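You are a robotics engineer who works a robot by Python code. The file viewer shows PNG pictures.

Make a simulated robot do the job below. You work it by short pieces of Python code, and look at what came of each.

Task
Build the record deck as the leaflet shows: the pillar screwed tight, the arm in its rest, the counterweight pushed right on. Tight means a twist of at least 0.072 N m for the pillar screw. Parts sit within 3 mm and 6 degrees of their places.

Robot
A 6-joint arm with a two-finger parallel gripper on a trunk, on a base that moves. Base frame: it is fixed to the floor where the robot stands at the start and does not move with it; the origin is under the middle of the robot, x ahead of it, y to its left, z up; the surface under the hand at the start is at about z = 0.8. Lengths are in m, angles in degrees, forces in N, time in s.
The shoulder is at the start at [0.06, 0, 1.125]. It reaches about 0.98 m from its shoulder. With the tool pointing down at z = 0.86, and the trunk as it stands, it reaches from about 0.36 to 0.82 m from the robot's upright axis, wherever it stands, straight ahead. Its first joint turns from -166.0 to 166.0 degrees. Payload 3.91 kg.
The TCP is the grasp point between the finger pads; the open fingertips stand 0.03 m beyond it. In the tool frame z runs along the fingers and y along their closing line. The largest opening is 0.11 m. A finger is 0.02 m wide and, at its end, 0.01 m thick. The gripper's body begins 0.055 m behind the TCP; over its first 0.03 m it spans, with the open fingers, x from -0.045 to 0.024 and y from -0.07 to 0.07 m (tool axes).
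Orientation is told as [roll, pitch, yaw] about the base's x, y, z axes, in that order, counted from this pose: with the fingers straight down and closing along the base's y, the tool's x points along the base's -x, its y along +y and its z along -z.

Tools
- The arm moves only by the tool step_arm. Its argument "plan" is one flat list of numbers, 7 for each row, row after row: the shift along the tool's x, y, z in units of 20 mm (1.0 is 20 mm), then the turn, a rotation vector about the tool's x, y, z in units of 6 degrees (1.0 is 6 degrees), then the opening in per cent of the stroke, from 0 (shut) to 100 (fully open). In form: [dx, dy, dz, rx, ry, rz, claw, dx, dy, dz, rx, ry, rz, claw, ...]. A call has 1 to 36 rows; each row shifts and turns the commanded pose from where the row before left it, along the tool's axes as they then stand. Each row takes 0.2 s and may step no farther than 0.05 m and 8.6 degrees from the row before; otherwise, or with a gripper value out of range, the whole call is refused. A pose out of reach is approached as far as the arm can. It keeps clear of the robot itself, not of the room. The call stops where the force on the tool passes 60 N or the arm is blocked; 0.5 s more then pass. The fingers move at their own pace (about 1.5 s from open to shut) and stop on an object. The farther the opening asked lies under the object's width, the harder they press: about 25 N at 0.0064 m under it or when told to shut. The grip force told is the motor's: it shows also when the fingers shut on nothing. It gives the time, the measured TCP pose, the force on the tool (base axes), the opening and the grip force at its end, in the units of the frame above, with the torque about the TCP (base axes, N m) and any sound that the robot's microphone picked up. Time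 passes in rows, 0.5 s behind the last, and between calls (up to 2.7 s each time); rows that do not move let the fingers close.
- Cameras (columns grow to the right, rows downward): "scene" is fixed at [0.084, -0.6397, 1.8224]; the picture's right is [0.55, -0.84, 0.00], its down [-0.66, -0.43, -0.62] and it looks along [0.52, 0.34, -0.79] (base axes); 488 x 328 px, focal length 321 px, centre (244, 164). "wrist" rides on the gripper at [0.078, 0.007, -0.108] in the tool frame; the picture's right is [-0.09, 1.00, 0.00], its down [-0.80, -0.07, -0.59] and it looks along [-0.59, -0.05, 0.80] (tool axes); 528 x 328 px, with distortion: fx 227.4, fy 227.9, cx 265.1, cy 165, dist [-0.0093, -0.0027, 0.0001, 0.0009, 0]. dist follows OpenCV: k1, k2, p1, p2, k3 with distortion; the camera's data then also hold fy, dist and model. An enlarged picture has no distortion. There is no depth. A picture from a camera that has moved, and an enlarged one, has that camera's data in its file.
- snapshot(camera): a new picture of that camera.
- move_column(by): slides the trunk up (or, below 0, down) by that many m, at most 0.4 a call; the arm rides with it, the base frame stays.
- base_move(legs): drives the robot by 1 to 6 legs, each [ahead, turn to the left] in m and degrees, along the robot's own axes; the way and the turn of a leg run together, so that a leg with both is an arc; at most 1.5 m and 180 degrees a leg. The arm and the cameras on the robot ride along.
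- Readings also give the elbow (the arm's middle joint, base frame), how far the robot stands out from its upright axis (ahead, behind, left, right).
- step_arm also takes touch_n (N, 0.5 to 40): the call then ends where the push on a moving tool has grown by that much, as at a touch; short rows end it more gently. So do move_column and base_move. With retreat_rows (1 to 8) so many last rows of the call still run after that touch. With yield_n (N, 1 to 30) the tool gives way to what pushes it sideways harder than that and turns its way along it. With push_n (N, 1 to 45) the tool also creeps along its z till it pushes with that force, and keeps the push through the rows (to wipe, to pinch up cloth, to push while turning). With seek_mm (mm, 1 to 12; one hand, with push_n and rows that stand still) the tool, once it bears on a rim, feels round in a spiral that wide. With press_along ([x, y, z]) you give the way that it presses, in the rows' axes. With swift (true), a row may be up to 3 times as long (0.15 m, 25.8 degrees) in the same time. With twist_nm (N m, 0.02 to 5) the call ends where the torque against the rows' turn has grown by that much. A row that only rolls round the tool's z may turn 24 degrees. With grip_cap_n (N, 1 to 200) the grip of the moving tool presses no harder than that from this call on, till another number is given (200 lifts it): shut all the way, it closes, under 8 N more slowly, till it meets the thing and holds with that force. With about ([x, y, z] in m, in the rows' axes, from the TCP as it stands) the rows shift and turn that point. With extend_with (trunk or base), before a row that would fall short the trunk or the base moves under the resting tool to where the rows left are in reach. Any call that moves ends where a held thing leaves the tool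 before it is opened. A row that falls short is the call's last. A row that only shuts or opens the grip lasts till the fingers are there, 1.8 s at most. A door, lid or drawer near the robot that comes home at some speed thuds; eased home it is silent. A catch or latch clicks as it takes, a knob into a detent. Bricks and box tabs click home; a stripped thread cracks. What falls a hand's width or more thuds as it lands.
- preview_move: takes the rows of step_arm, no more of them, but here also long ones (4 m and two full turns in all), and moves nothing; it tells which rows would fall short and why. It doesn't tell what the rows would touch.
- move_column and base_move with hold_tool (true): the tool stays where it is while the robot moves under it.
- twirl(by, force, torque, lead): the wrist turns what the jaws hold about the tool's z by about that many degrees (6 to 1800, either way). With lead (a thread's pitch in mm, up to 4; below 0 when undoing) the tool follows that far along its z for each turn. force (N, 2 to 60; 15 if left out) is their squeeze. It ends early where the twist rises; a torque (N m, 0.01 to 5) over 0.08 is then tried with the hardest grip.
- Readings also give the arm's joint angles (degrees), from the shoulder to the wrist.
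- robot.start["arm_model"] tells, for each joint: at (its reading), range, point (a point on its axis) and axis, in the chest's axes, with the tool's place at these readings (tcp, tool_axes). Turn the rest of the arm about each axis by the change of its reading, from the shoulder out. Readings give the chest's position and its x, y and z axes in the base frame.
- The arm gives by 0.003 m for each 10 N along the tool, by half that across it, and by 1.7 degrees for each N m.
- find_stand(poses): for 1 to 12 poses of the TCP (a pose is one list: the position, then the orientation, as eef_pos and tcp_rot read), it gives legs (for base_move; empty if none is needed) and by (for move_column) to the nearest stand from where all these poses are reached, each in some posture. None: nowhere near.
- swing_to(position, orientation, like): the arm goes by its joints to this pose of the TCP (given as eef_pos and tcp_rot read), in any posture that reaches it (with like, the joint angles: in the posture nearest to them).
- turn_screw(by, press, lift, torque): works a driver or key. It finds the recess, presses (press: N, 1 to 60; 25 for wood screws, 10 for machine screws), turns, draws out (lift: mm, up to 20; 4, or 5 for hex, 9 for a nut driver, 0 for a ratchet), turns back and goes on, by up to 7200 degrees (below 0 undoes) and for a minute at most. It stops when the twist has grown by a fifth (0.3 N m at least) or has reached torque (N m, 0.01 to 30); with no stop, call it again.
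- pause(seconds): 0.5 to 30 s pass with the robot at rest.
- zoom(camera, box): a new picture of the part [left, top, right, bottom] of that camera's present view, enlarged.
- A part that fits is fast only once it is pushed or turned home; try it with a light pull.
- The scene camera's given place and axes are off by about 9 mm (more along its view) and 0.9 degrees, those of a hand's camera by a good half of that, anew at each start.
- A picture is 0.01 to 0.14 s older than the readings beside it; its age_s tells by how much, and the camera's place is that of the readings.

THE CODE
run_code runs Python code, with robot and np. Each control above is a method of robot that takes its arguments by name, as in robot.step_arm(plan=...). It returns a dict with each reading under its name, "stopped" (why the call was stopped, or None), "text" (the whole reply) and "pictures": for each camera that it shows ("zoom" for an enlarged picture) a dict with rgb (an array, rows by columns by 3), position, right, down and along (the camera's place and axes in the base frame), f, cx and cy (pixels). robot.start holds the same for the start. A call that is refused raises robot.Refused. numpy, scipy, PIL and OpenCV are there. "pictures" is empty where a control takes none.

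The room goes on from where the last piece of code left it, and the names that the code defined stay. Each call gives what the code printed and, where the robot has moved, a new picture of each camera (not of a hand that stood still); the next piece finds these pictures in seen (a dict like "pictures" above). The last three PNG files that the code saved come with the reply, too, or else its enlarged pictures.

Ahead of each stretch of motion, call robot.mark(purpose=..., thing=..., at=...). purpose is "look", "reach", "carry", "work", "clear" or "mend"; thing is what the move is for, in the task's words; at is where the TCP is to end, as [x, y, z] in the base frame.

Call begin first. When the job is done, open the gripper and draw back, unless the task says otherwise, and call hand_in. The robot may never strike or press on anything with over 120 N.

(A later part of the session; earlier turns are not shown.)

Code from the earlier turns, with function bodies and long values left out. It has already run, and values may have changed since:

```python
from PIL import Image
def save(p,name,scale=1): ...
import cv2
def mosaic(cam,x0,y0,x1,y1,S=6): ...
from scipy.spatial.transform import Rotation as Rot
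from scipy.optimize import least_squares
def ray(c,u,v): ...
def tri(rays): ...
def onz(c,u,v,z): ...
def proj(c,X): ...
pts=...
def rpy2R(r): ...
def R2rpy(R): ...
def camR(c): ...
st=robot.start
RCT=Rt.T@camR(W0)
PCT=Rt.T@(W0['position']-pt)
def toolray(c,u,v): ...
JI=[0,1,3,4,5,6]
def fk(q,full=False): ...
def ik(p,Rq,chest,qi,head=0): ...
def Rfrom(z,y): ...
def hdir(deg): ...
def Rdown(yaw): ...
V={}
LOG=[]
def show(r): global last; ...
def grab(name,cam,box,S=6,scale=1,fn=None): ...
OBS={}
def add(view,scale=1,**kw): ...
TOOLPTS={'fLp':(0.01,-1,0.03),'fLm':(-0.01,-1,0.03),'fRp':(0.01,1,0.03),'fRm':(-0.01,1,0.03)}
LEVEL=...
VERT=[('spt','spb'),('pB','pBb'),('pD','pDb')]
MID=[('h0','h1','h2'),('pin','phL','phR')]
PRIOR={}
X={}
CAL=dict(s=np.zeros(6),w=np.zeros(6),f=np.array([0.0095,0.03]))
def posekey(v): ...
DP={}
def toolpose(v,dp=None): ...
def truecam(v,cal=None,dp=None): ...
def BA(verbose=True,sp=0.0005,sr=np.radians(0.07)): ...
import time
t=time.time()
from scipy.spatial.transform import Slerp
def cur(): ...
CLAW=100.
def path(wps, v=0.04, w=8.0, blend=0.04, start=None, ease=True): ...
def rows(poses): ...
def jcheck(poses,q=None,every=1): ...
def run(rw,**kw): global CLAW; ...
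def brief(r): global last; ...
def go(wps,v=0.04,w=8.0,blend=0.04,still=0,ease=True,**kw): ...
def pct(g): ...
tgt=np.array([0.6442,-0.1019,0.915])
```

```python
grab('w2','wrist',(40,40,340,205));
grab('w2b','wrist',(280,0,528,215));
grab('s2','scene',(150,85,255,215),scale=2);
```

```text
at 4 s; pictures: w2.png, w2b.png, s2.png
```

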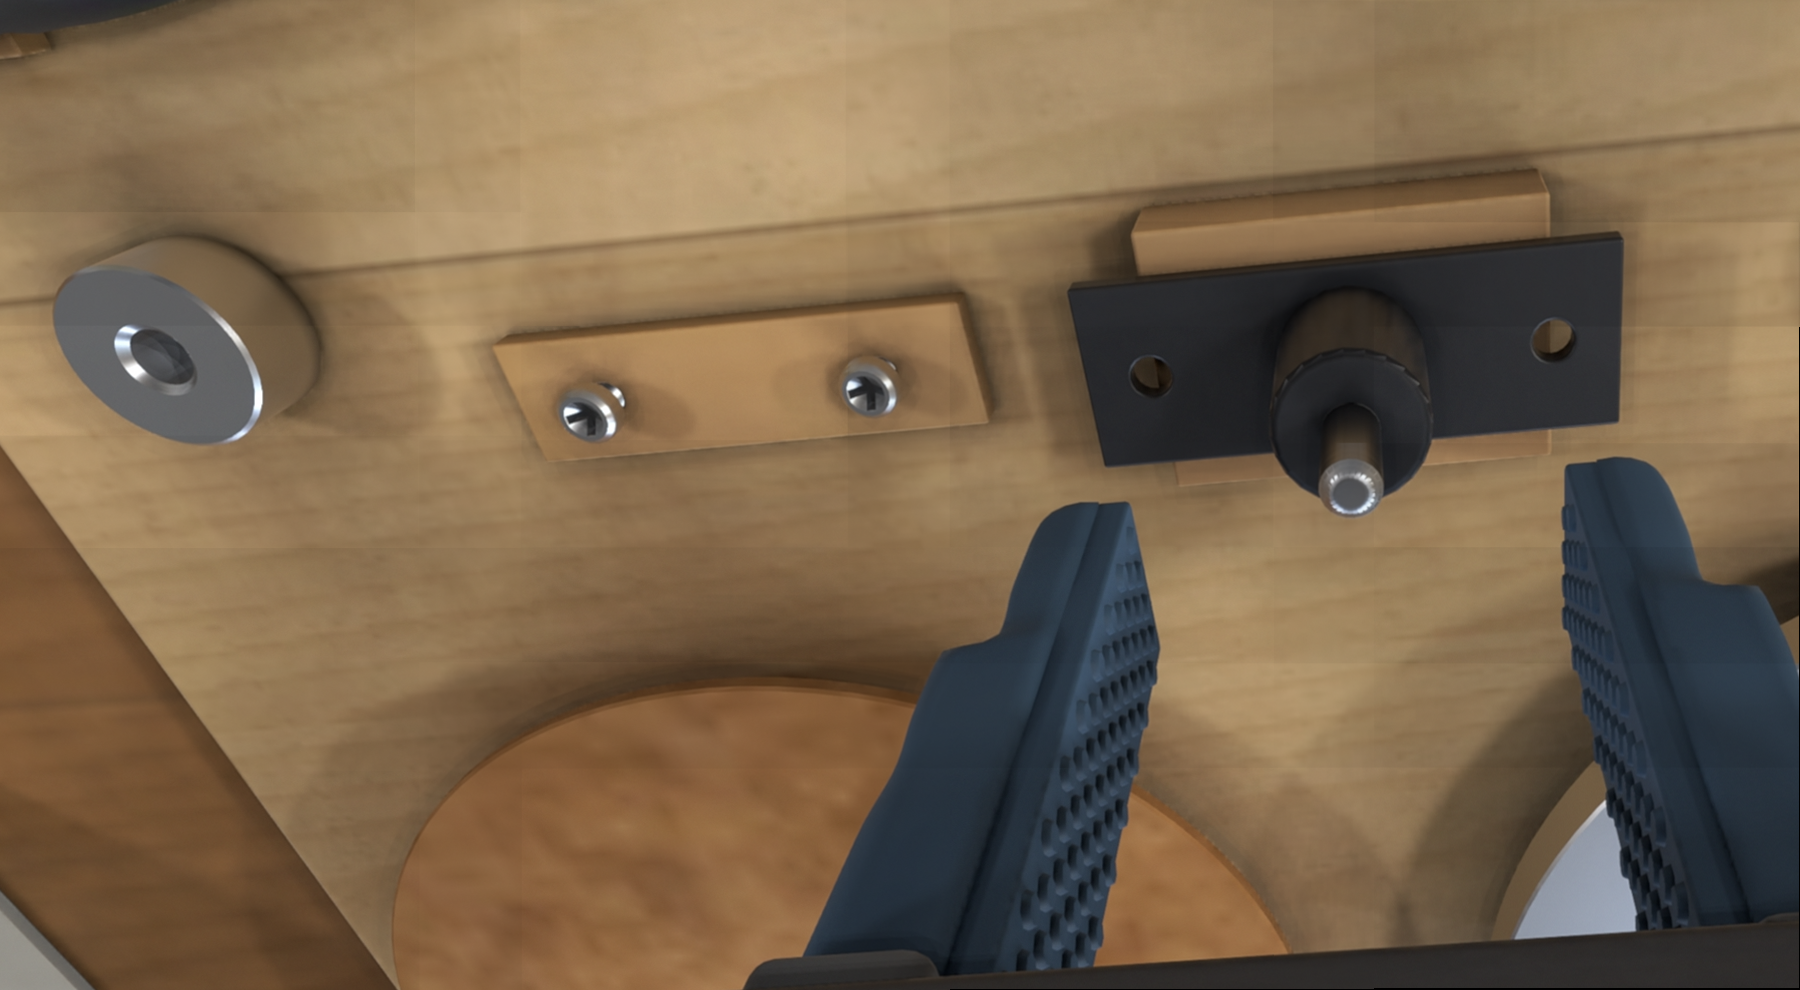

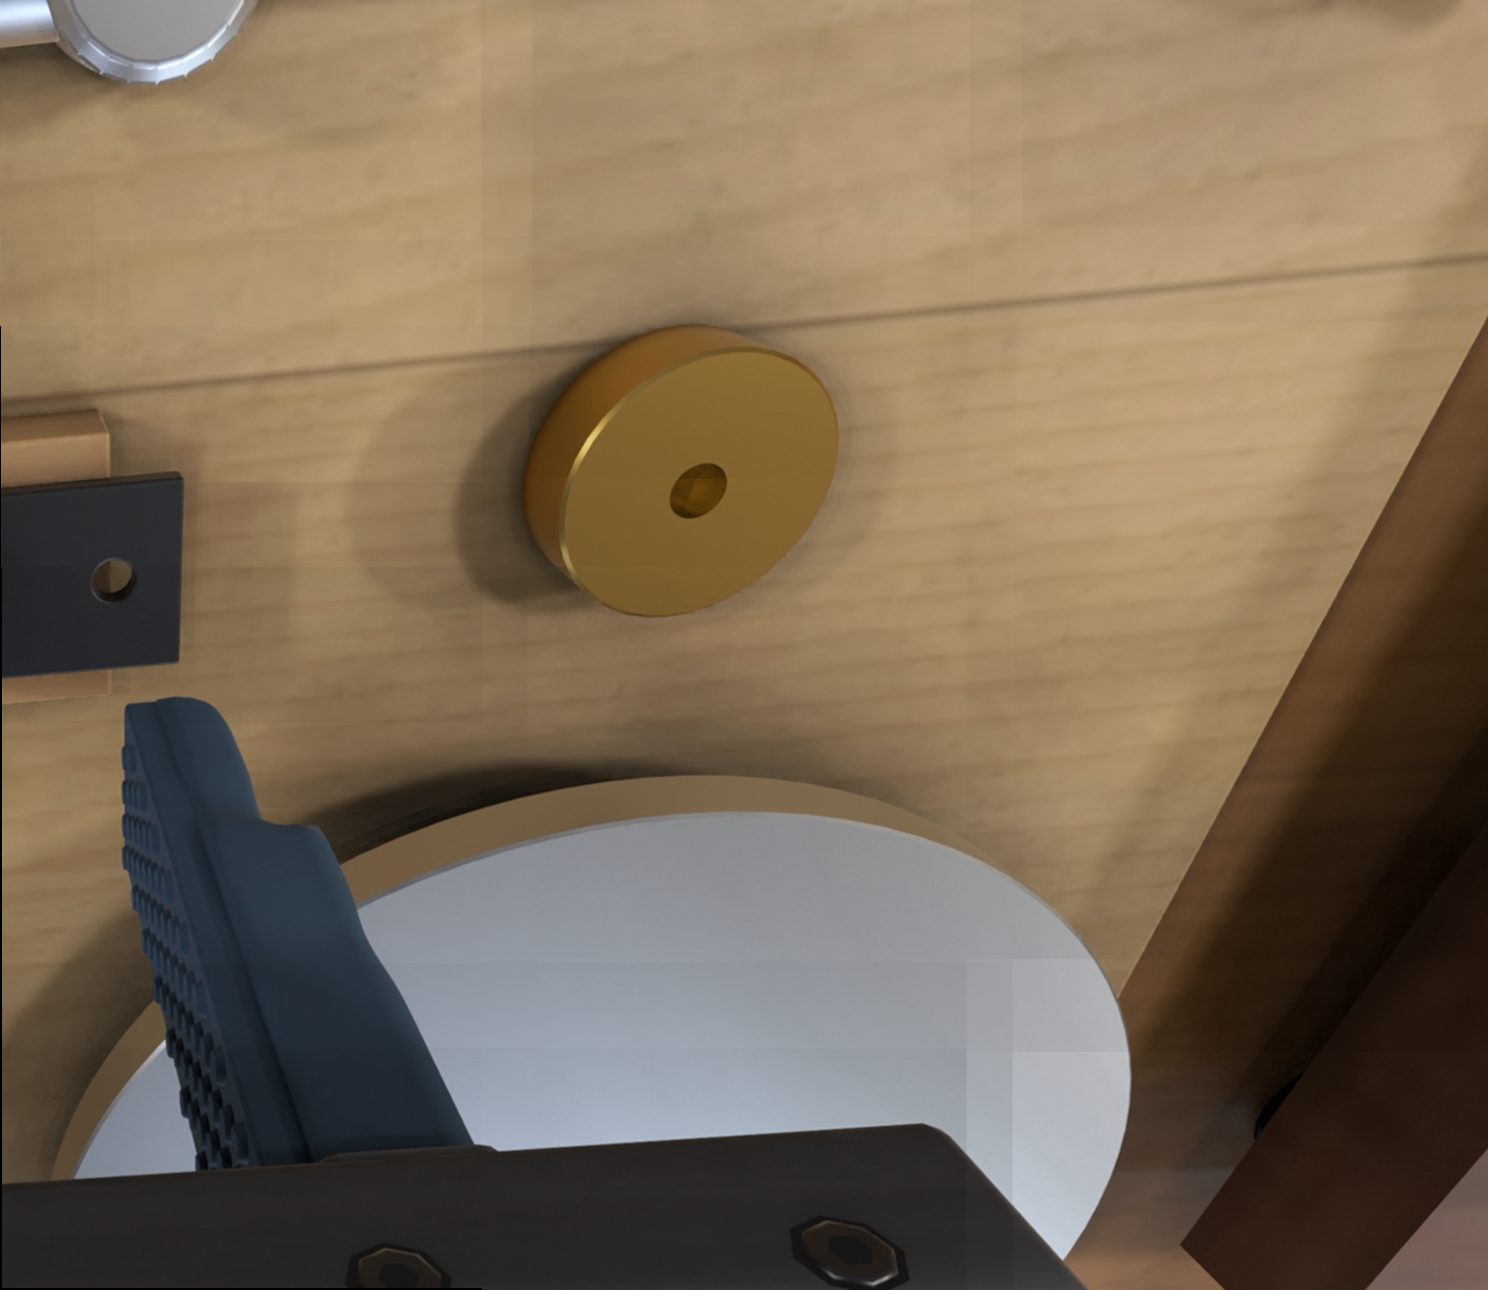

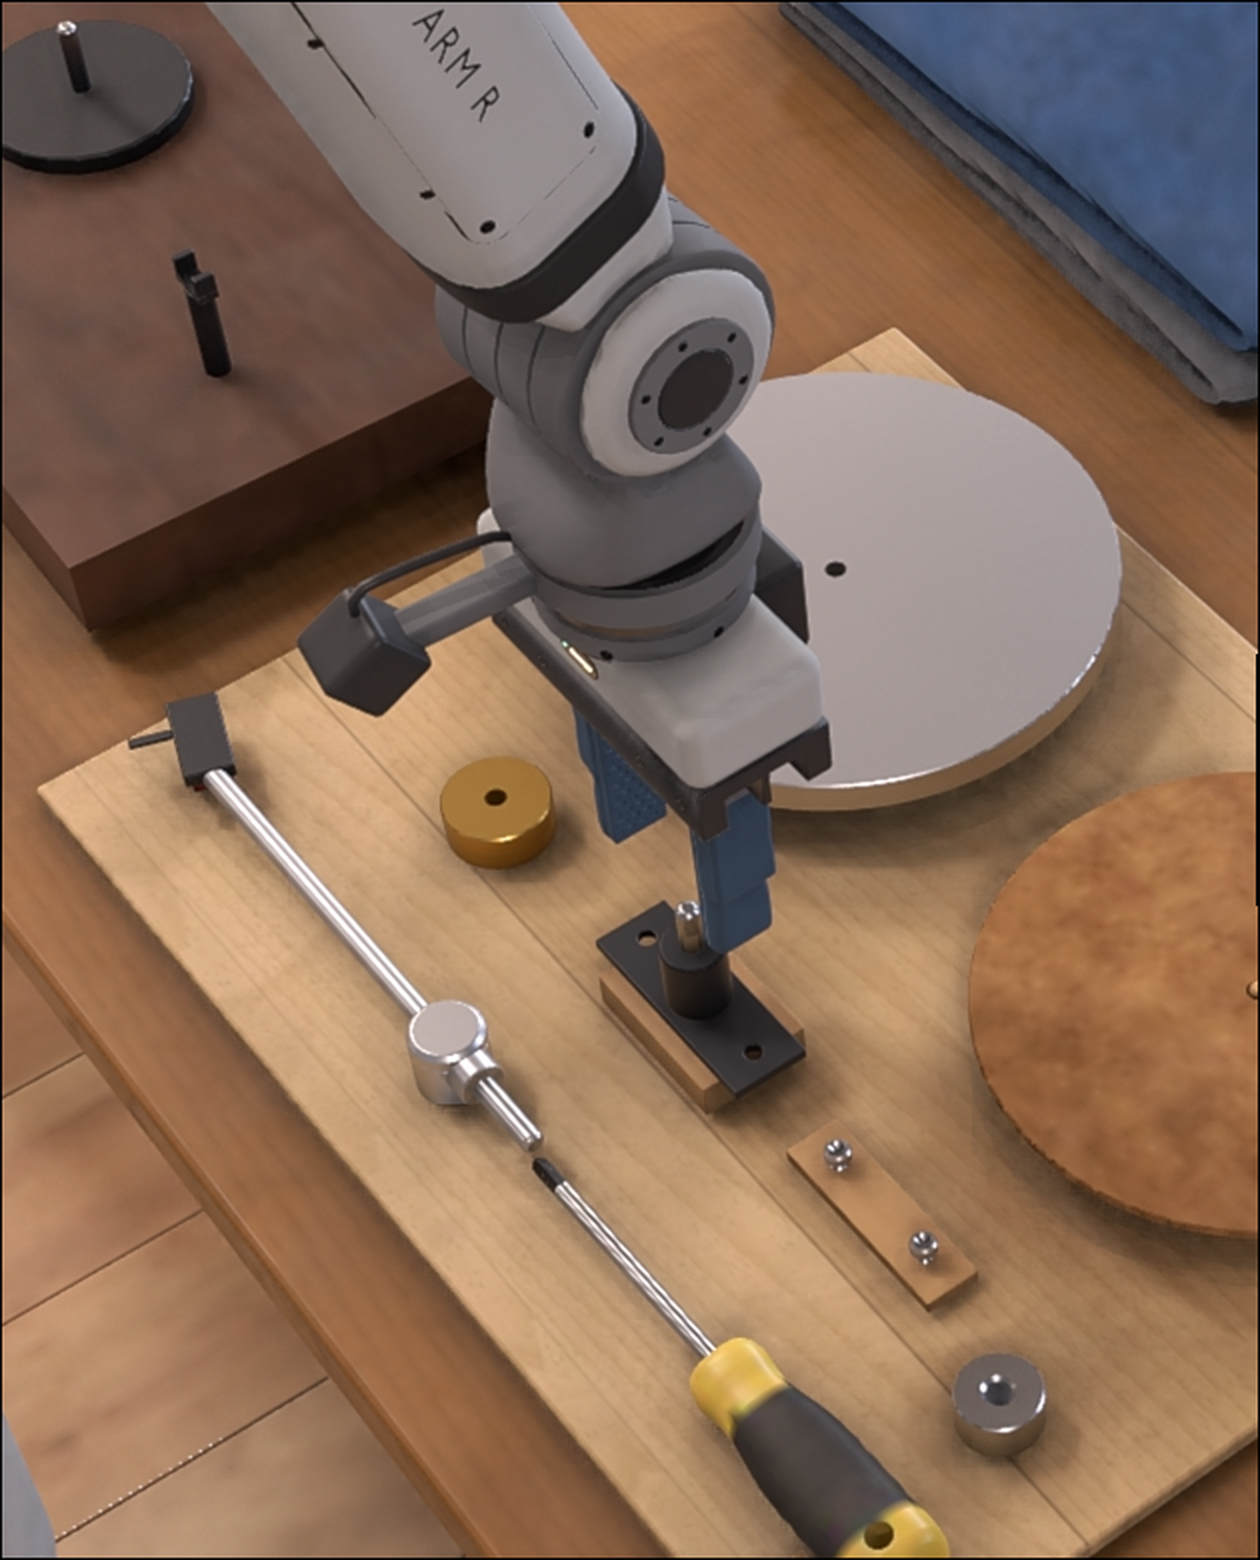

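```python
from scipy.sparse import lil_matrix
add('w2',1,pin=(1350,494),phL=(1553,339),phR=(1151,376),pc1=(1623,238),pc2=(1069,291),pc3=(1106,466),pc4=(1619,421),s1=(869,394),s2=(587,418),cw=(155,359),sb1=(963,296),sb2=(989,422),sb3=(548,461),sb4=(495,346),fLp=(1128,503),fLm=(1158,645),fRp=(1565,466))
add('w2b',1,puck=(698,491),pBb=(1181,1245))
add('s2',2,fRm=(666,812),fRp=(620,842),fLm=(772,922))
del OBS[('s2','fLm')]
add('w1b',1,restb=(755,566)); add('s1',2,restb=(698,729))
for k in ('rest1','rest2','spt'): X.pop(k,None)
del OBS[('w1b','rest1')],OBS[('w1b','rest2')],OBS[('s1','rest1')],OBS[('s1','rest2')]
add('w1b',1,restm=(905,642)); add('s1',2,restm=(673.5,627))
X['restb']=np.array([.76,.215,.847]); X['restm']=np.array([.76,.215,.9]); X['spt']=np.array([.855,.357,.885])
LEVEL[0].append('restb'); LEVEL=LEVEL[:6]; VERT.append(('restb','restm'))
CAL['f']=np.array([0.0095,0.028,0.0003])
def BA(verbose=True,sp=0.0005,sr=np.radians(0.07),iters=8):
    names=sorted({k for (_,k) in OBS if k not in TOOLPTS}); views=sorted({v for v,_ in OBS})
    keys=sorted({posekey(V[v]) for v,k in OBS if V[v]['cam']=='wrist' or k in TOOLPTS})
    for n in names:
        if n not in X:
            rs=[ray(truecam(V[v]),*OBS[(v,k)]) for (v,k) in OBS if k==n]
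            if len(rs)>1 and max(np.linalg.norm(np.cross(a[1],rs[0][1])) for a in rs)>0.15: X[n]=tri(rs)[0]
            else: X[n]=rs[0][0]+rs[0][1]*(0.84-rs[0][0][2])/rs[0][1][2]
    x=np.r_[CAL['s'],CAL['w'],CAL['f'],np.concatenate([DP.get(k,np.zeros(6)) for k in keys]),np.concatenate([X[n] for n in names])]
    ni={n:i for i,n in enumerate(names)}; ki={k:i for i,k in enumerate(keys)}; NC=15; o=NC+6*len(keys)
    byv={v:[k for (vv,k) in OBS if vv==v] for v in views}; pk={v:posekey(V[v]) for v in views}
    Xi=x[o:].copy()
    def unpack(x): return dict(s=x[:6],w=x[6:12],f=x[12:15]),x[NC:o].reshape(-1,6),x[o:].reshape(-1,3)
    def rv(v,x):
        cal,dp,Xs=unpack(x)
        d=dp[ki[pk[v]]] if pk[v] in ki else np.zeros(6)
        c=truecam(V[v],cal,d); Ps=[]; pr=None
        for k in byv[v]:
            if k in TOOLPTS:
                t=TOOLPTS[k]
                if pr is None:
                    if V[v]['cam']=='wrist':
                        Rr=camR(V[v])@RCT.T; pr=np.array(V[v]['position'])-Rr@PCT+d[:3]; Rr=Rot.from_rotvec(d[3:]).as_matrix()@Rr
                    else: pr,Rr=toolpose(V[v],d)
                Ps.append(pr+Rr@np.array([np.sign(t[0])*cal['f'][0],t[1]*(V[v]['gap']/2+cal['f'][2]),cal['f'][1]]))
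            else: Ps.append(Xs[ni[k]])
        return (proj(c,np.array(Ps))-np.array([OBS[(v,k)] for k in byv[v]])).ravel()
    def rp(x):
        cal,dp,Xs=unpack(x)
        out=[cal['s'][:3]/0.009,cal['s'][3:]/np.radians(0.9),cal['w'][:3]/0.004,cal['w'][3:]/np.radians(0.5),(cal['f']-[0.0095,0.029,0.0003])/[0.001,0.0015,0.0005],(dp[:,:3]/sp).ravel(),(dp[:,3:]/sr).ravel()]
        for g in LEVEL:
            zz=np.array([Xs[ni[n],2] for n in g if n in ni])
            if len(zz): out.append((zz-zz.mean())/0.0002)
        for a,b in VERT:
            if a in ni and b in ni: out.append((Xs[ni[a],:2]-Xs[ni[b],:2])/0.0002)
        for a,b,c_ in MID:
            if a in ni and b in ni and c_ in ni: out.append((Xs[ni[a],:2]-(Xs[ni[b],:2]+Xs[ni[c_],:2])/2)/0.0002)
        for n,(val,sg) in PRIOR.items():
            if n in ni: out.append((Xs[ni[n]]-val)/sg)
        out.append((x[o:]-Xi)/0.3)
        return np.concatenate(out)
    r0=rp(x); Jp=np.stack([(rp(x+1e-6*np.eye(1,len(x),i)[0])-r0)/1e-6 for i in range(len(x))],1)
    for it in range(iters):
        Js=[Jp]; rs=[rp(x)]
        for v in views:
            e=rv(v,x); J=np.zeros((len(e),len(x)))
            idx=list(range(0,6) if V[v]['cam']=='scene' else range(6,12))+[12,13,14]
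            if pk[v] in ki: idx+=list(range(NC+6*ki[pk[v]],NC+6*ki[pk[v]]+6))
            for i in idx:
                y=x.copy(); y[i]+=1e-6; J[:,i]=(rv(v,y)-e)/1e-6
            for a in range(3):
                y=x.copy(); y[o+a::3]+=1e-6; d=(rv(v,y)-e)/1e-6
                for j,k in enumerate(byv[v]):
                    if k in ni: J[2*j:2*j+2,o+3*ni[k]+a]=d[2*j:2*j+2]
            sg=np.repeat([2.0 if k in TOOLPTS else 1.0 for k in byv[v]],2)*(1.5 if V[v]['cam']=='wrist' else 0.9)
            wgt=1/sg/(1+(e/sg/2.5)**2)**0.25 if it>0 else 1/sg
            Js.append(J*wgt[:,None]); rs.append(e*wgt)
        J=np.vstack(Js); r_=np.concatenate(rs); Hs=J.T@J; dx=-np.linalg.solve(Hs,J.T@r_); x=x+dx
        if np.abs(dx).max()<1e-5: break
    cal,dp,Xs=unpack(x); CAL.update({k:v.copy() for k,v in cal.items()})
    for k in keys: DP[k]=dp[ki[k]].copy()
    for n in names: X[n]=Xs[ni[n]].copy()
    SD=unpack(np.sqrt(np.diag(np.linalg.inv(Hs))))
    print('chi2',round(r_@r_),'n',len(OBS)); print('scene',CAL['s'][:3]*1e3,np.degrees(CAL['s'][3:])); print('wrist',CAL['w'][:3]*1e3,np.degrees(CAL['w'][3:]),'sd',np.round(SD[0]['w'][:3]*1e3,2),np.round(np.degrees(SD[0]['w'][3:]),2),'f',CAL['f'])
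    for v in views:
        for k,e in zip(byv[v],rv(v,x).reshape(-1,2)):
            if np.linalg.norm(e)>3.5: print('  big',v,k,np.round(e,1))
    if verbose:
        for n in (names if verbose is True else verbose): print(n,X[n],np.round(SD[2][ni[n]]*1e3,1))
t=time.time(); BA(); print(time.time()-t)
for k,d in DP.items(): print(np.array(k),d[:3]*1e3,np.degrees(d[3:]))
```

```text
chi2 76 n 110
scene [-5.4227  9.9136 -1.387 ] [-0.1879  0.2235 -0.0245]
wrist [-2.809   0.1034 -0.6398] [ 0.0001 -0.2281  0.2055] sd [0.52 0.4  1.54] [0.12 0.13 0.12] f [0.0094 0.029  0.0008]
c1 [ 0.4581 -0.2838  0.8055] [0.8 0.9 1.9]
c2 [0.5998 0.154  0.8055] [1.  1.2 1.9]
c3 [0.9506 0.04   0.8055] [1.6 1.2 1.9]
c4 [ 0.8081 -0.3975  0.8055] [1.3 1.3 1.9]
cw [ 0.5713 -0.2661  0.8251] [0.7 0.8 1.8]
dhole [ 0.5049 -0.2707  0.8402] [0.8 0.9 1.9]
h0 [0.8628 0.171  0.8456] [1.4 1.2 2. ]
h1 [0.8731 0.1989 0.8456] [1.4 1.3 2. ]
h2 [0.8525 0.1431 0.8456] [1.4 1.2 2. ]
hub [ 0.5819 -0.0462  0.8328] [0.9 0.6 2.2]
mat [ 0.739  -0.2539  0.8309] [1.  0.9 1.9]
pA [1.0114 0.4161 0.8456] [2.1 2.2 2. ]
pB [0.8938 0.0977 0.8456] [1.4 1.  2. ]
pBb [0.8939 0.0977 0.8133] [1.4 1.  2.1]
pD [0.6604 0.1837 0.8456] [0.9 1.  2. ]
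pDb [0.6604 0.1837 0.8133] [0.9 1.  2.1]
pE [0.7767 0.5013 0.8456] [1.9 2.4 2. ]
pc1 [ 0.6406 -0.0597  0.8257] [0.6 0.5 1.8]
pc2 [ 0.6162 -0.1352  0.8258] [0.6 0.5 1.8]
pc3 [ 0.6424 -0.1437  0.8258] [0.7 0.6 1.8]
pc4 [ 0.6669 -0.068   0.8258] [0.7 0.5 1.8]
phL [ 0.6507 -0.0732  0.8258] [0.6 0.5 1.8]
phR [ 0.6323 -0.1303  0.8258] [0.6 0.5 1.8]
pin [ 0.6414 -0.1018  0.8709] [0.6 0.4 1.7]
plat [ 0.8095 -0.0359  0.8402] [1.2 0.8 2.1]
puck [0.6719 0.0074 0.8248] [0.7 0.6 1.9]
restb [0.7644 0.207  0.8456] [1.1 1.2 2. ]
restm [0.7643 0.207  0.8953] [1.1 1.2 2. ]
s1 [ 0.6189 -0.1733  0.8208] [0.7 0.6 1.8]
s2 [ 0.6047 -0.2162  0.8208] [0.7 0.7 1.8]
sb1 [ 0.6134 -0.155   0.8131] [0.7 0.6 1.8]
sb2 [ 0.6323 -0.1617  0.8132] [0.7 0.6 1.8]
sb3 [ 0.6092 -0.233   0.8131] [0.7 0.8 1.8]
sb4 [ 0.5909 -0.2268  0.8131] [0.7 0.8 1.8]
spb [0.8508 0.3518 0.8513] [2.6 3.7 3.6]
spt [0.8508 0.3518 0.88  ] [2.6 3.7 3.8]
0.42754220962524414
[ 0.4994 -0.053   1.069  -0.1     0.      0.    ] [ 0.1699 -0.3993 -0.216 ] [-0.0145  0.0208 -0.0174]
[ 0.7009 -0.0522  1.0691 -0.1     0.1     0.    ] [0.1367 0.0232 0.4611] [ 0.0068  0.0069 -0.0326]
[  0.6441  -0.1016   0.9151  -0.1     -0.1    -17.9   ] [-0.2895  0.3456 -0.2408] [-0.0008 -0.0267  0.0445]
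at 4 s; pictures: none, as the robot has not moved
```

```python
pp=np.array([0.6415,-0.1018,0.863])
robot.mark(purpose='reach',thing='pillar',at=pp.tolist())
rw=rows(path([(pp+[0,0,0.02],Rdown(-17.9),36),(pp,None,32)],v=0.025))
rw+=[[0]*6+[0]]
r=run(rw)
grab('w3','wrist',(170,70,370,205));
```

```text
time_s: 5.6 | eef_pos: [0.6409, -0.1022, 0.8617] | tcp_rot: [0.2, 0.2, -17.9] | wrist_force: [1.6, 2.3, 1.4] | ft_torque: [-0.01, 0.0, -0.03] | finger_gap: 0.0209 | grip_force: 24.6 | joint angles: [15.0, 37.5, 0.0, 129.3, 0.9, 13.4, 2.1] | joints allow a turn about the tool's z of: [170.0, -170.0]
at 6 s; pictures: scene, wrist, w3.png
```

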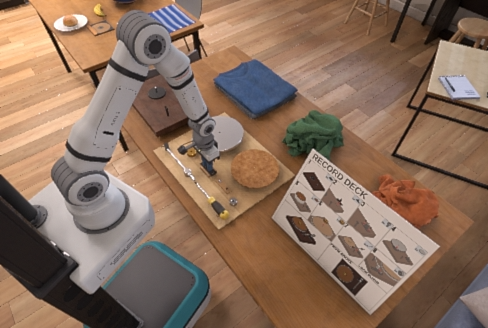

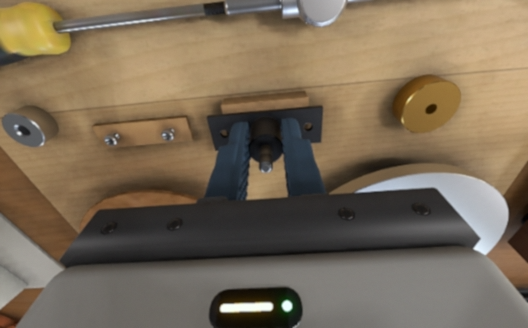

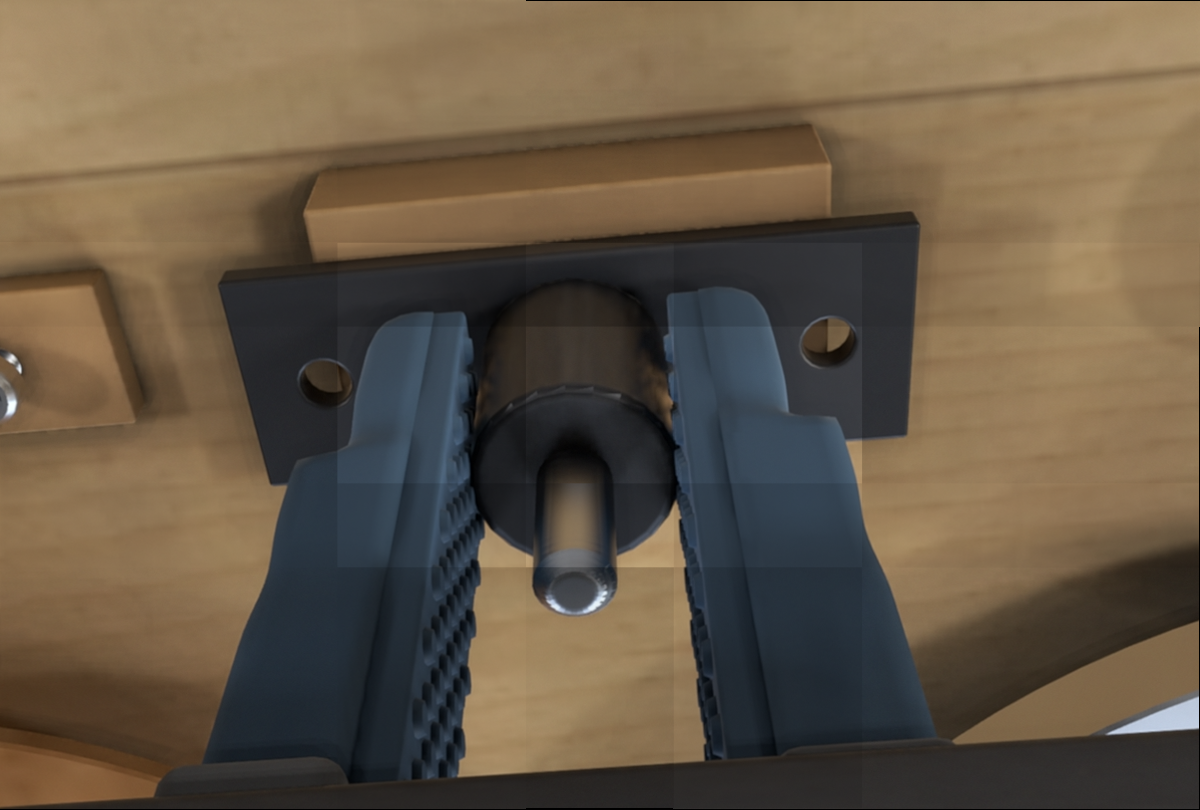

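```python
add('w3',1,pin=(574,592),phL=(829,342),phR=(326,383),pc1=(919,224),pc2=(219,284),pc3=(271,485),pc4=(907,435))
p,Rq=cur()
robot.mark(purpose='carry',thing='pillar',at=[0.8628,0.171,0.886])
r=go([(p+[0,0,0.085],Rdown(-17.9),0),([0.8628,0.171,0.955],Rdown(-20.25),0),([0.8628,0.171,0.94],None,0)],blend=0.04,still=2)
grab('w4','wrist',(170,50,370,205));
grab('s4','scene',(150,70,230,135),scale=2);
```

```text
time_s: 8.9 | eef_pos: [0.8616, 0.1723, 0.9406] | tcp_rot: [0.0, -0.3, -20.1] | wrist_force: [0.0, -0.2, 0.2] | mean force: [0.5, 0.28, -0.78] | ft_torque: [-0.01, 0.03, 0.01] | finger_gap: 0.0209 | grip_force: 25.2 | joint angles: [-15.9, 48.2, 0.0, 83.3, -0.2, 48.3, 36.2] | joints allow a turn about the tool's z of: [130.0, -200.0]
at 9 s; pictures: scene, wrist, w4.png, s4.png
```

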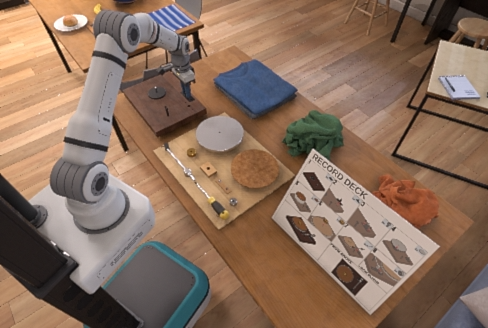

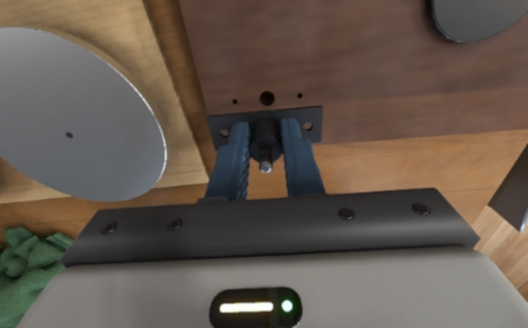

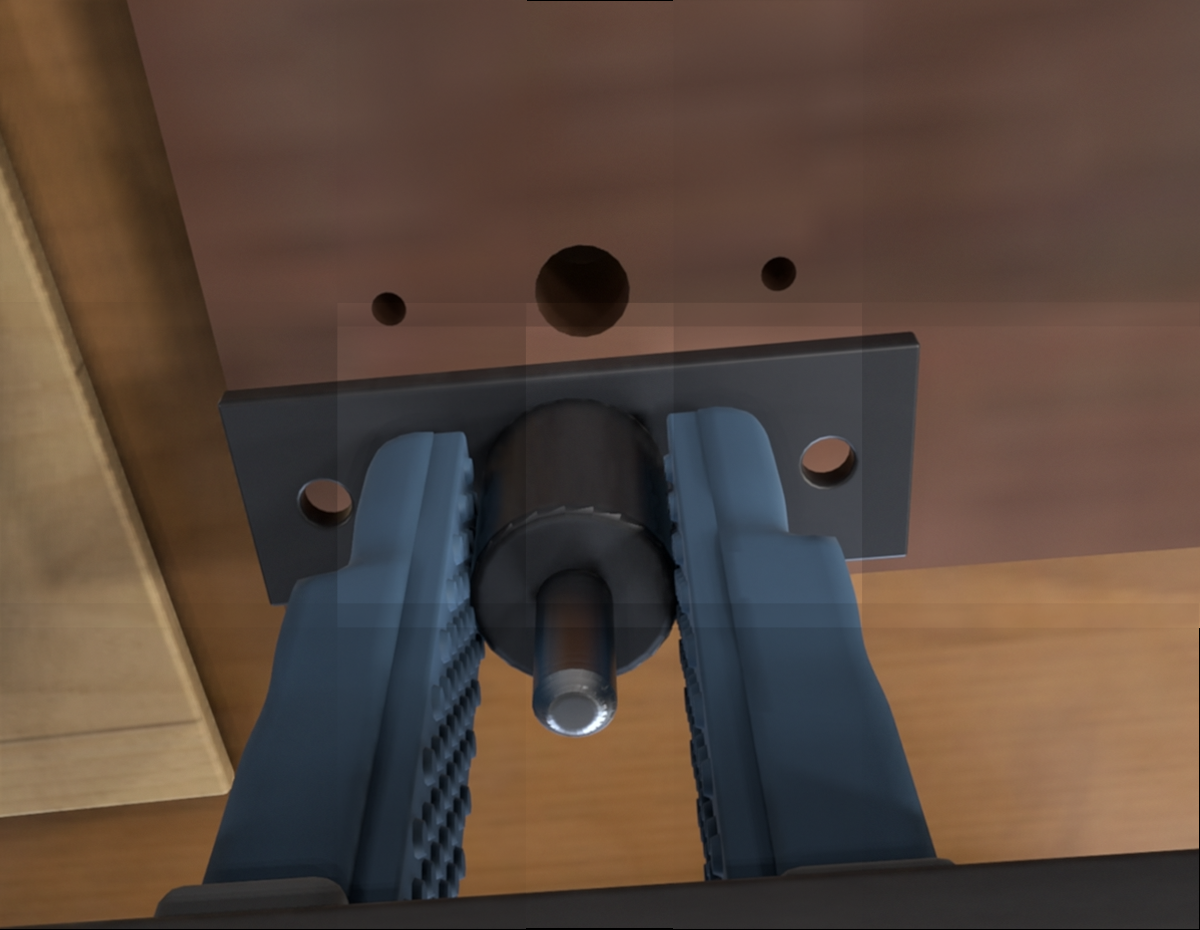

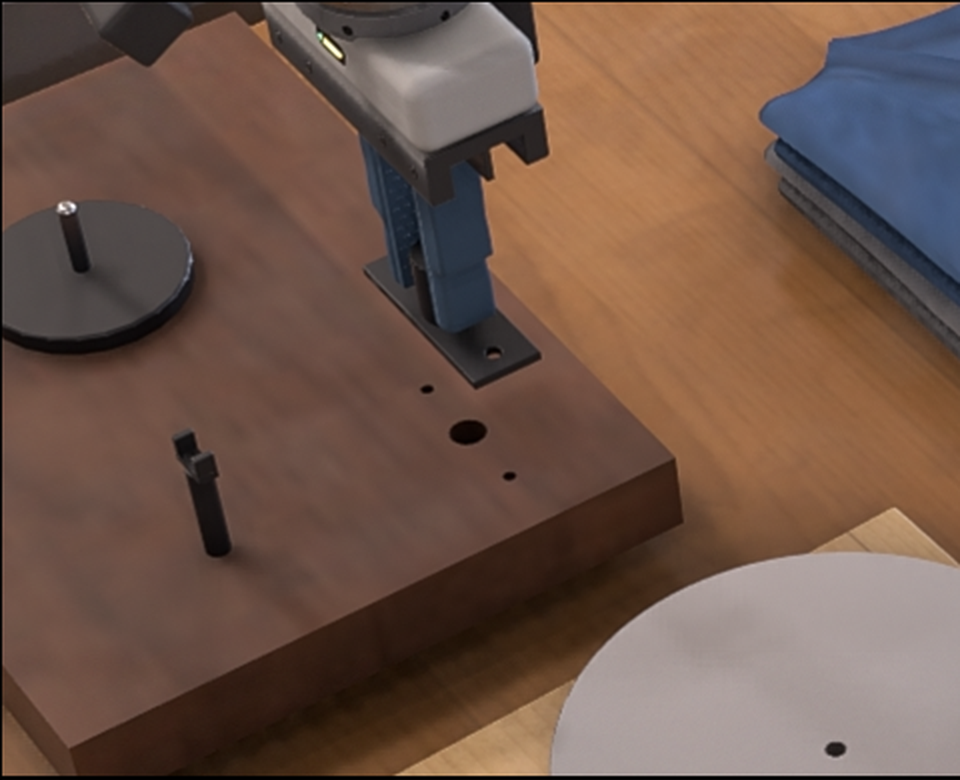

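```python
add('w4',1,h0=(582.5,290.5),h1=(778.5,273.5),h2=(389,308.5),c3=(232,793),Hpin=(574,712),HL=(828,462),HR=(325,503),H1=(918,344),H2=(219,404),H3=(270,604),H4=(906,555))
add('s4',2,HR=(493,352),H1=(363,271),H2=(476,384),H3=(541,355),h1=(427,389),h0=(467.5,432),h2=(509.5,476))
LEVEL.append(['HL','HR','H1','H2','H3','H4']); MID.append(('Hpin','HL','HR'))
for k,n in dict(Hpin='pin',HL='phL',HR='phR',H1='pc1',H2='pc2',H3='pc3',H4='pc4').items(): X[k]=X[n]+[0.221,0.274,0.079]
grab('w4b','wrist',(0,15,180,210));
grab('w4c','wrist',(400,0,528,60));
BA(['h0','h1','h2','HL','HR','Hpin','H1','H2','H3','H4','phL','phR','pin','s1','s2','c1','pB'])
print(np.linalg.norm(X['h1']-X['h2']),np.linalg.norm(X['HL']-X['HR']),np.linalg.norm(X['phL']-X['phR']))
def yawof(a,b): d=a-b; return np.degrees(np.arctan2(-d[0],d[1]))
print(yawof(X['h1'],X['h2']),yawof(X['HL'],X['HR']),yawof(X['H1'],X['H2']),yawof(X['pA'],X['pB']))
```

```text
chi2 104 n 135
scene [-5.5604 10.9022  0.1174] [-0.2214  0.3082 -0.1684]
wrist [-2.45    0.4286 -0.4887] [-0.1252 -0.3097  0.0607] sd [0.49 0.31 1.54] [0.1  0.09 0.09] f [0.0094 0.0291 0.0009]
  big w0 pc1 [-1.3  3.8]
h0 [0.8631 0.1708 0.8453] [0.7 0.5 1.7]
h1 [0.8735 0.1988 0.8453] [0.7 0.5 1.7]
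h2 [0.8528 0.1427 0.8453] [0.7 0.5 1.7]
HL [0.8742 0.1973 0.9041] [0.8 0.5 1.7]
HR [0.8534 0.1409 0.9042] [0.7 0.5 1.7]
Hpin [0.8638 0.1691 0.9488] [0.7 0.5 1.6]
H1 [0.8645 0.2112 0.9041] [0.7 0.5 1.7]
H2 [0.8372 0.1366 0.9041] [0.6 0.5 1.7]
H3 [0.8629 0.1269 0.9041] [0.7 0.6 1.7]
H4 [0.8904 0.2019 0.9041] [0.8 0.5 1.7]
phL [ 0.6512 -0.074   0.8262] [0.5 0.3 1.6]
phR [ 0.6328 -0.131   0.8262] [0.5 0.4 1.6]
pin [ 0.6419 -0.1025  0.8712] [0.5 0.3 1.6]
s1 [ 0.6195 -0.1741  0.8213] [0.6 0.5 1.7]
s2 [ 0.6054 -0.2171  0.8213] [0.6 0.6 1.7]
c1 [ 0.4588 -0.2848  0.8066] [0.7 0.8 1.7]
pB [0.8946 0.0975 0.8453] [0.8 0.6 1.7]
0.059786246938528874 0.06012460713913316 0.059881960643209005
-20.166918032724872 -20.19415033359969 -20.12112455024038 -20.137877717515103
at 9 s; pictures: w4b.png, w4c.png
```

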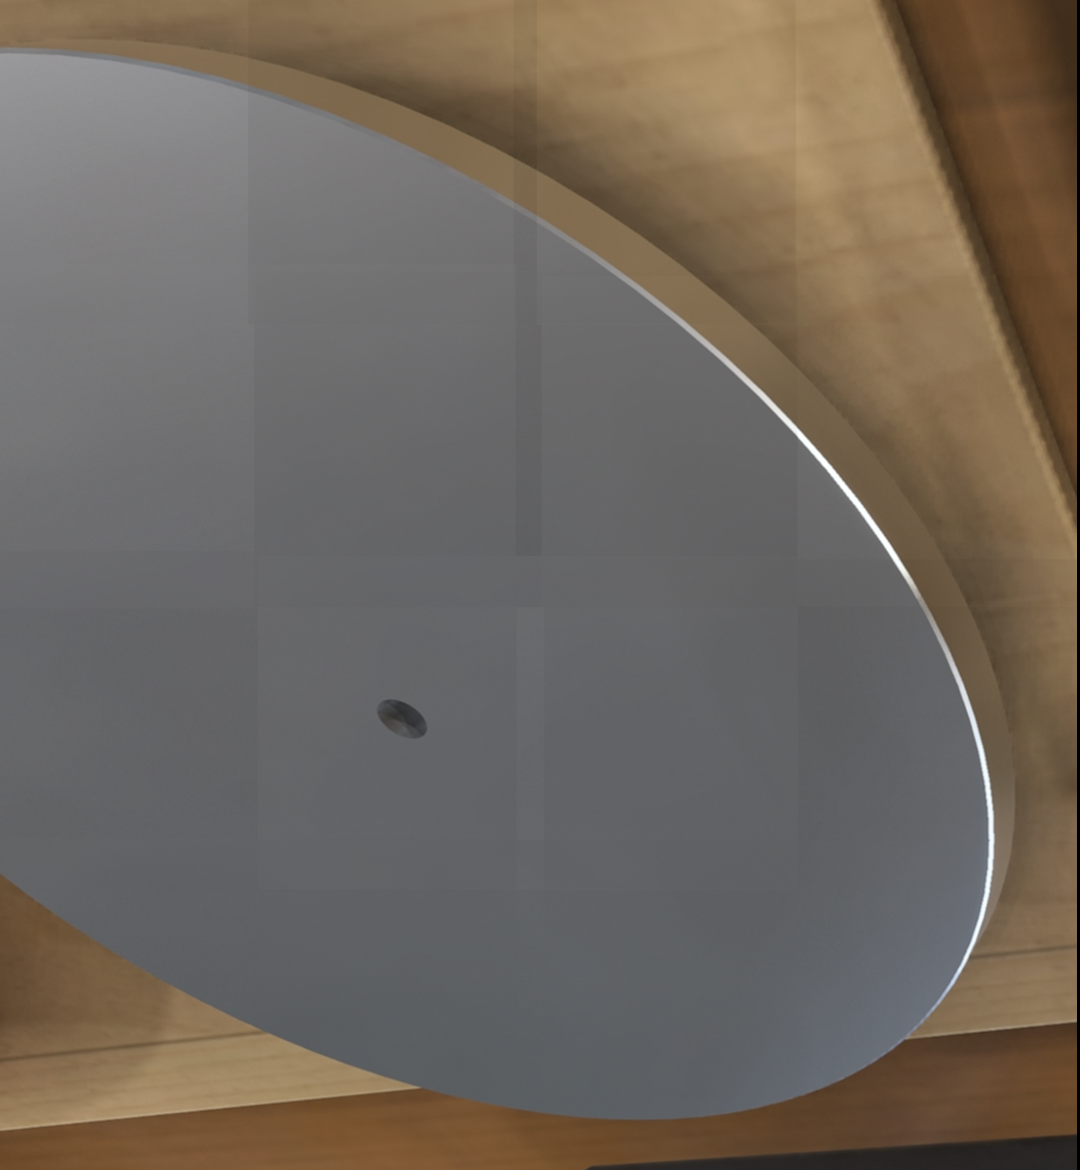

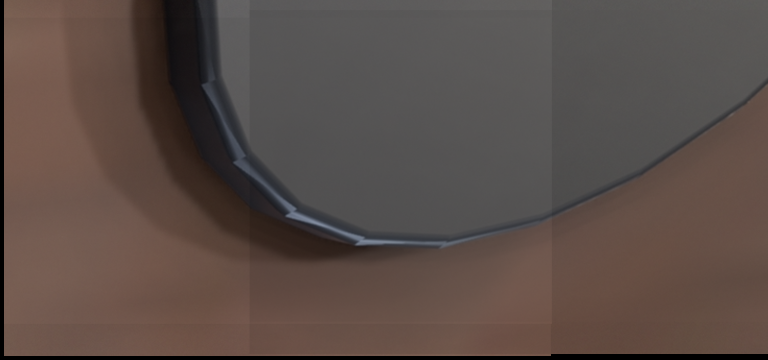

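```python
for k,d in DP.items(): print(np.array(k),d[:3]*1e3,np.degrees(d[3:]))
for n in ['w0','w1a','w2','w3','w4']:
    v=V[n]; Rr=camR(v)@RCT.T; pr=np.array(v['position'])-Rr@PCT
    print(n,(pr-v['pos'])*1e3,R2rpy(Rr),v['rpy'])
for l in LOG:
    p,Rq=fk(np.array(l['joint angles'])[JI]); A=np.array(l['chest axes']).T
    print((A@p+l['chest position']-l['eef_pos'])*1e3,R2rpy(A@Rq),l['tcp_rot'],l['chest position'],l['chest axes'],l['robot x, y, heading'])
print(robot.snapshot(camera='wrist')['text'])
```

```text
[ 0.4994 -0.053   1.069  -0.1     0.      0.    ] [ 0.2548 -0.6465 -0.2254] [-0.0388  0.0267 -0.0264]
[ 0.7009 -0.0522  1.0691 -0.1     0.1     0.    ] [ 0.24   -0.1729  0.7035] [ 0.015   0.0024 -0.0361]
[  0.6441  -0.1016   0.9151  -0.1     -0.1    -17.9   ] [ 0.2192 -0.3023  0.0083] [ 0.0001 -0.0429  0.0373]
[  0.6409  -0.1022   0.8617   0.2      0.2    -17.9   ] [-0.8293  1.2689 -0.1798] [-0.0087  0.0112  0.0378]
[  0.8616   0.1723   0.9406   0.      -0.3    -20.1   ] [ 0.1323 -0.1807 -0.3069] [0.0072 0.0021 0.0038]
w0 [-0.  0.  0.] [-0.1  0.  -0. ] [-0.1  0.   0. ]
w1a [-0.6227 -1.8139 -2.0645] [-0.0527  0.1174 -0.0025] [-0.1  0.1  0. ]
w2 [-1.0468 -0.6967 -0.306 ] [ -0.1076  -0.0686 -18.044 ] [ -0.1  -0.1 -17.9]
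w3 [ 0.9682 -1.3577  0.2134] [ -0.0181   0.2791 -18.065 ] [  0.2   0.2 -17.9]
w4 [ 0.465  -2.3772  0.1932] [ -0.0607  -0.2189 -20.1842] [  0.   -0.3 -20.1]
[-0.2833  0.0807 -0.5417] [0.     0.0573 0.    ] [-0.1, 0.1, 0.0] [0.2009, 0.0003, 1.1245] [[1.0, 0.0, -0.001], [0.0, 1.0, 0.0], [0.001, 0.0, 1.0]] [0.1987, 0.0006, -0.1]
[-1.0062  0.3774 -0.335 ] [ -0.0053   0.0221 -17.9   ] [-0.1, -0.1, -17.9] [0.2004, -0.0001, 1.1251] [[1.0, 0.0, -0.0004], [0.0, 1.0, 0.0], [0.0004, 0.0, 1.0]] [0.1984, 0.0006, -0.1]
[0.0291 0.9354 1.2463] [  0.1925   0.2129 -17.9755] [0.2, 0.2, -17.9] [0.2002, 0.0, 1.1251] [[1.0, 0.0, -0.0001], [0.0, 1.0, -0.0001], [0.0001, 0.0001, 1.0]] [0.1985, 0.0006, -0.1]
[ 1.0654 -1.223   1.0731] [ -0.0122  -0.2352 -20.1672] [0.0, -0.3, -20.1] [0.2003, 0.0, 1.1251] [[1.0, 0.0, -0.0003], [0.0, 1.0, -0.0001], [0.0003, 0.0001, 1.0]] [0.1985, 0.0006, -0.1]
taken
at 9 s; pictures: none, as the robot has not moved
```

```python
def est(r=None,campic=None):
    r=r or last
    p1,R1=np.array(r['eef_pos']),rpy2R(r['tcp_rot'])
    p,Rq=fk(np.array(r['joint angles'])[JI]); A=np.array(r['chest axes']).T; u,_,vt=np.linalg.svd(A); A=u@vt
    ps=[p1,A@p+np.array(r['chest position'])]; Rs=[R1,A@Rq]
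    c=campic or r.get('pictures',{}).get('wrist')
    if c is not None:
        Rr=camR(c)@RCT.T; ps.append(np.array(c['position'])-Rr@PCT); Rs.append(Rr)
    return np.mean(ps,0),Rot.from_matrix(Rs).mean().as_matrix()
def cur(): return est()
p,Rq=cur(); print(p,R2rpy(Rq))
d=np.array([-0.0007,0.0017,0])
robot.mark(purpose='carry',thing='pillar',at=(p+d+[0,0,-0.055]).tolist())
r=go([(p+d+[0,0,-0.02],Rdown(-20.15),0),(p+d+[0,0,-0.058],None,0)],v=0.006,blend=0.005,ease=False,touch_n=5)
print(cur()[0]-p)
grab('w5','wrist',(170,70,370,205));
```

```text
[0.8621 0.1717 0.9411] [ -0.0061  -0.2676 -20.1336]
time_s: 12.0 | eef_pos: [0.8618, 0.1728, 0.8867] | tcp_rot: [0.3, 0.2, -20.1] | wrist_force: [0.1, -1.0, -0.4] | ft_torque: [0.01, -0.06, -0.01] | finger_gap: 0.0209 | grip_force: 24.8 | joint angles: [-15.9, 53.4, 0.0, 83.0, 0.5, 43.6, 35.6] | joints allow a turn about the tool's z of: [130.0, -200.0] | stopped in row 10: the force on the tool changed by as much as was asked; the commanded pose now lies on the row's line, as far along as the tool got
[-0.0002  0.0011 -0.0546]
at 12 s; pictures: scene, wrist, w5.png
```

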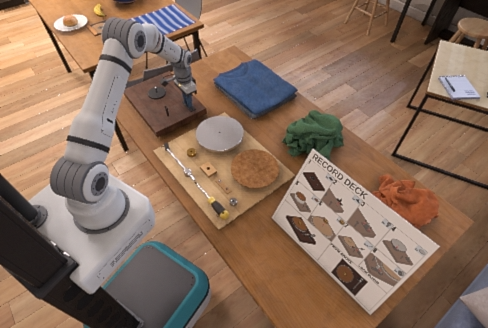

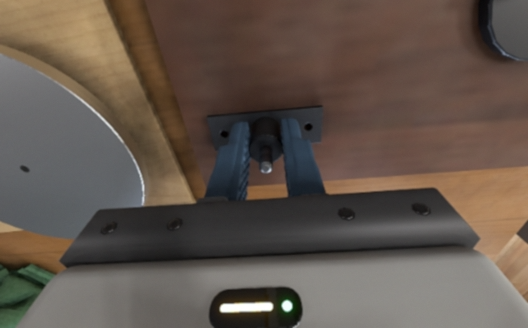

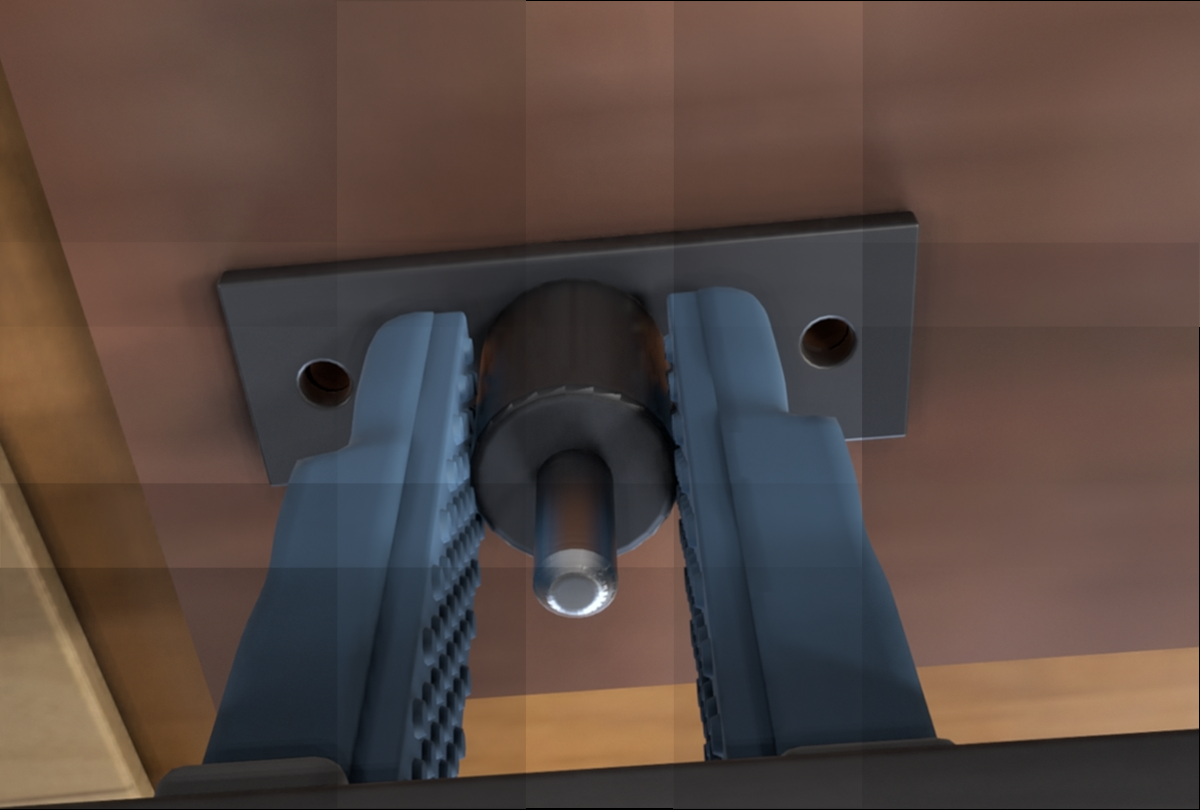

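```python
def crop(v,pts_,r=50,k=6,gamma=1.0,fn='crop.png',marks=None):
    ims=[]
    for (u,w) in pts_:
        im=cv2.getRectSubPix(V[v]['rgb'],(2*r,2*r),(u-0.5,w-0.5))
        im=(255*(im/255.)**gamma).astype(np.uint8); im=cv2.resize(im,None,fx=k,fy=k,interpolation=cv2.INTER_CUBIC)
        for m in (marks or []):
            cv2.drawMarker(im,(int((m[0]-u+r+0.5)*k),int((m[1]-w+r+0.5)*k)),(0,255,0),cv2.MARKER_CROSS,9,1)
        ims.append(im)
    Image.fromarray(np.hstack(ims)).save(fn)
crop('w5',[(325,383),(828,342)],gamma=0.5)
```

```text
at 12 s; pictures: crop.png
```

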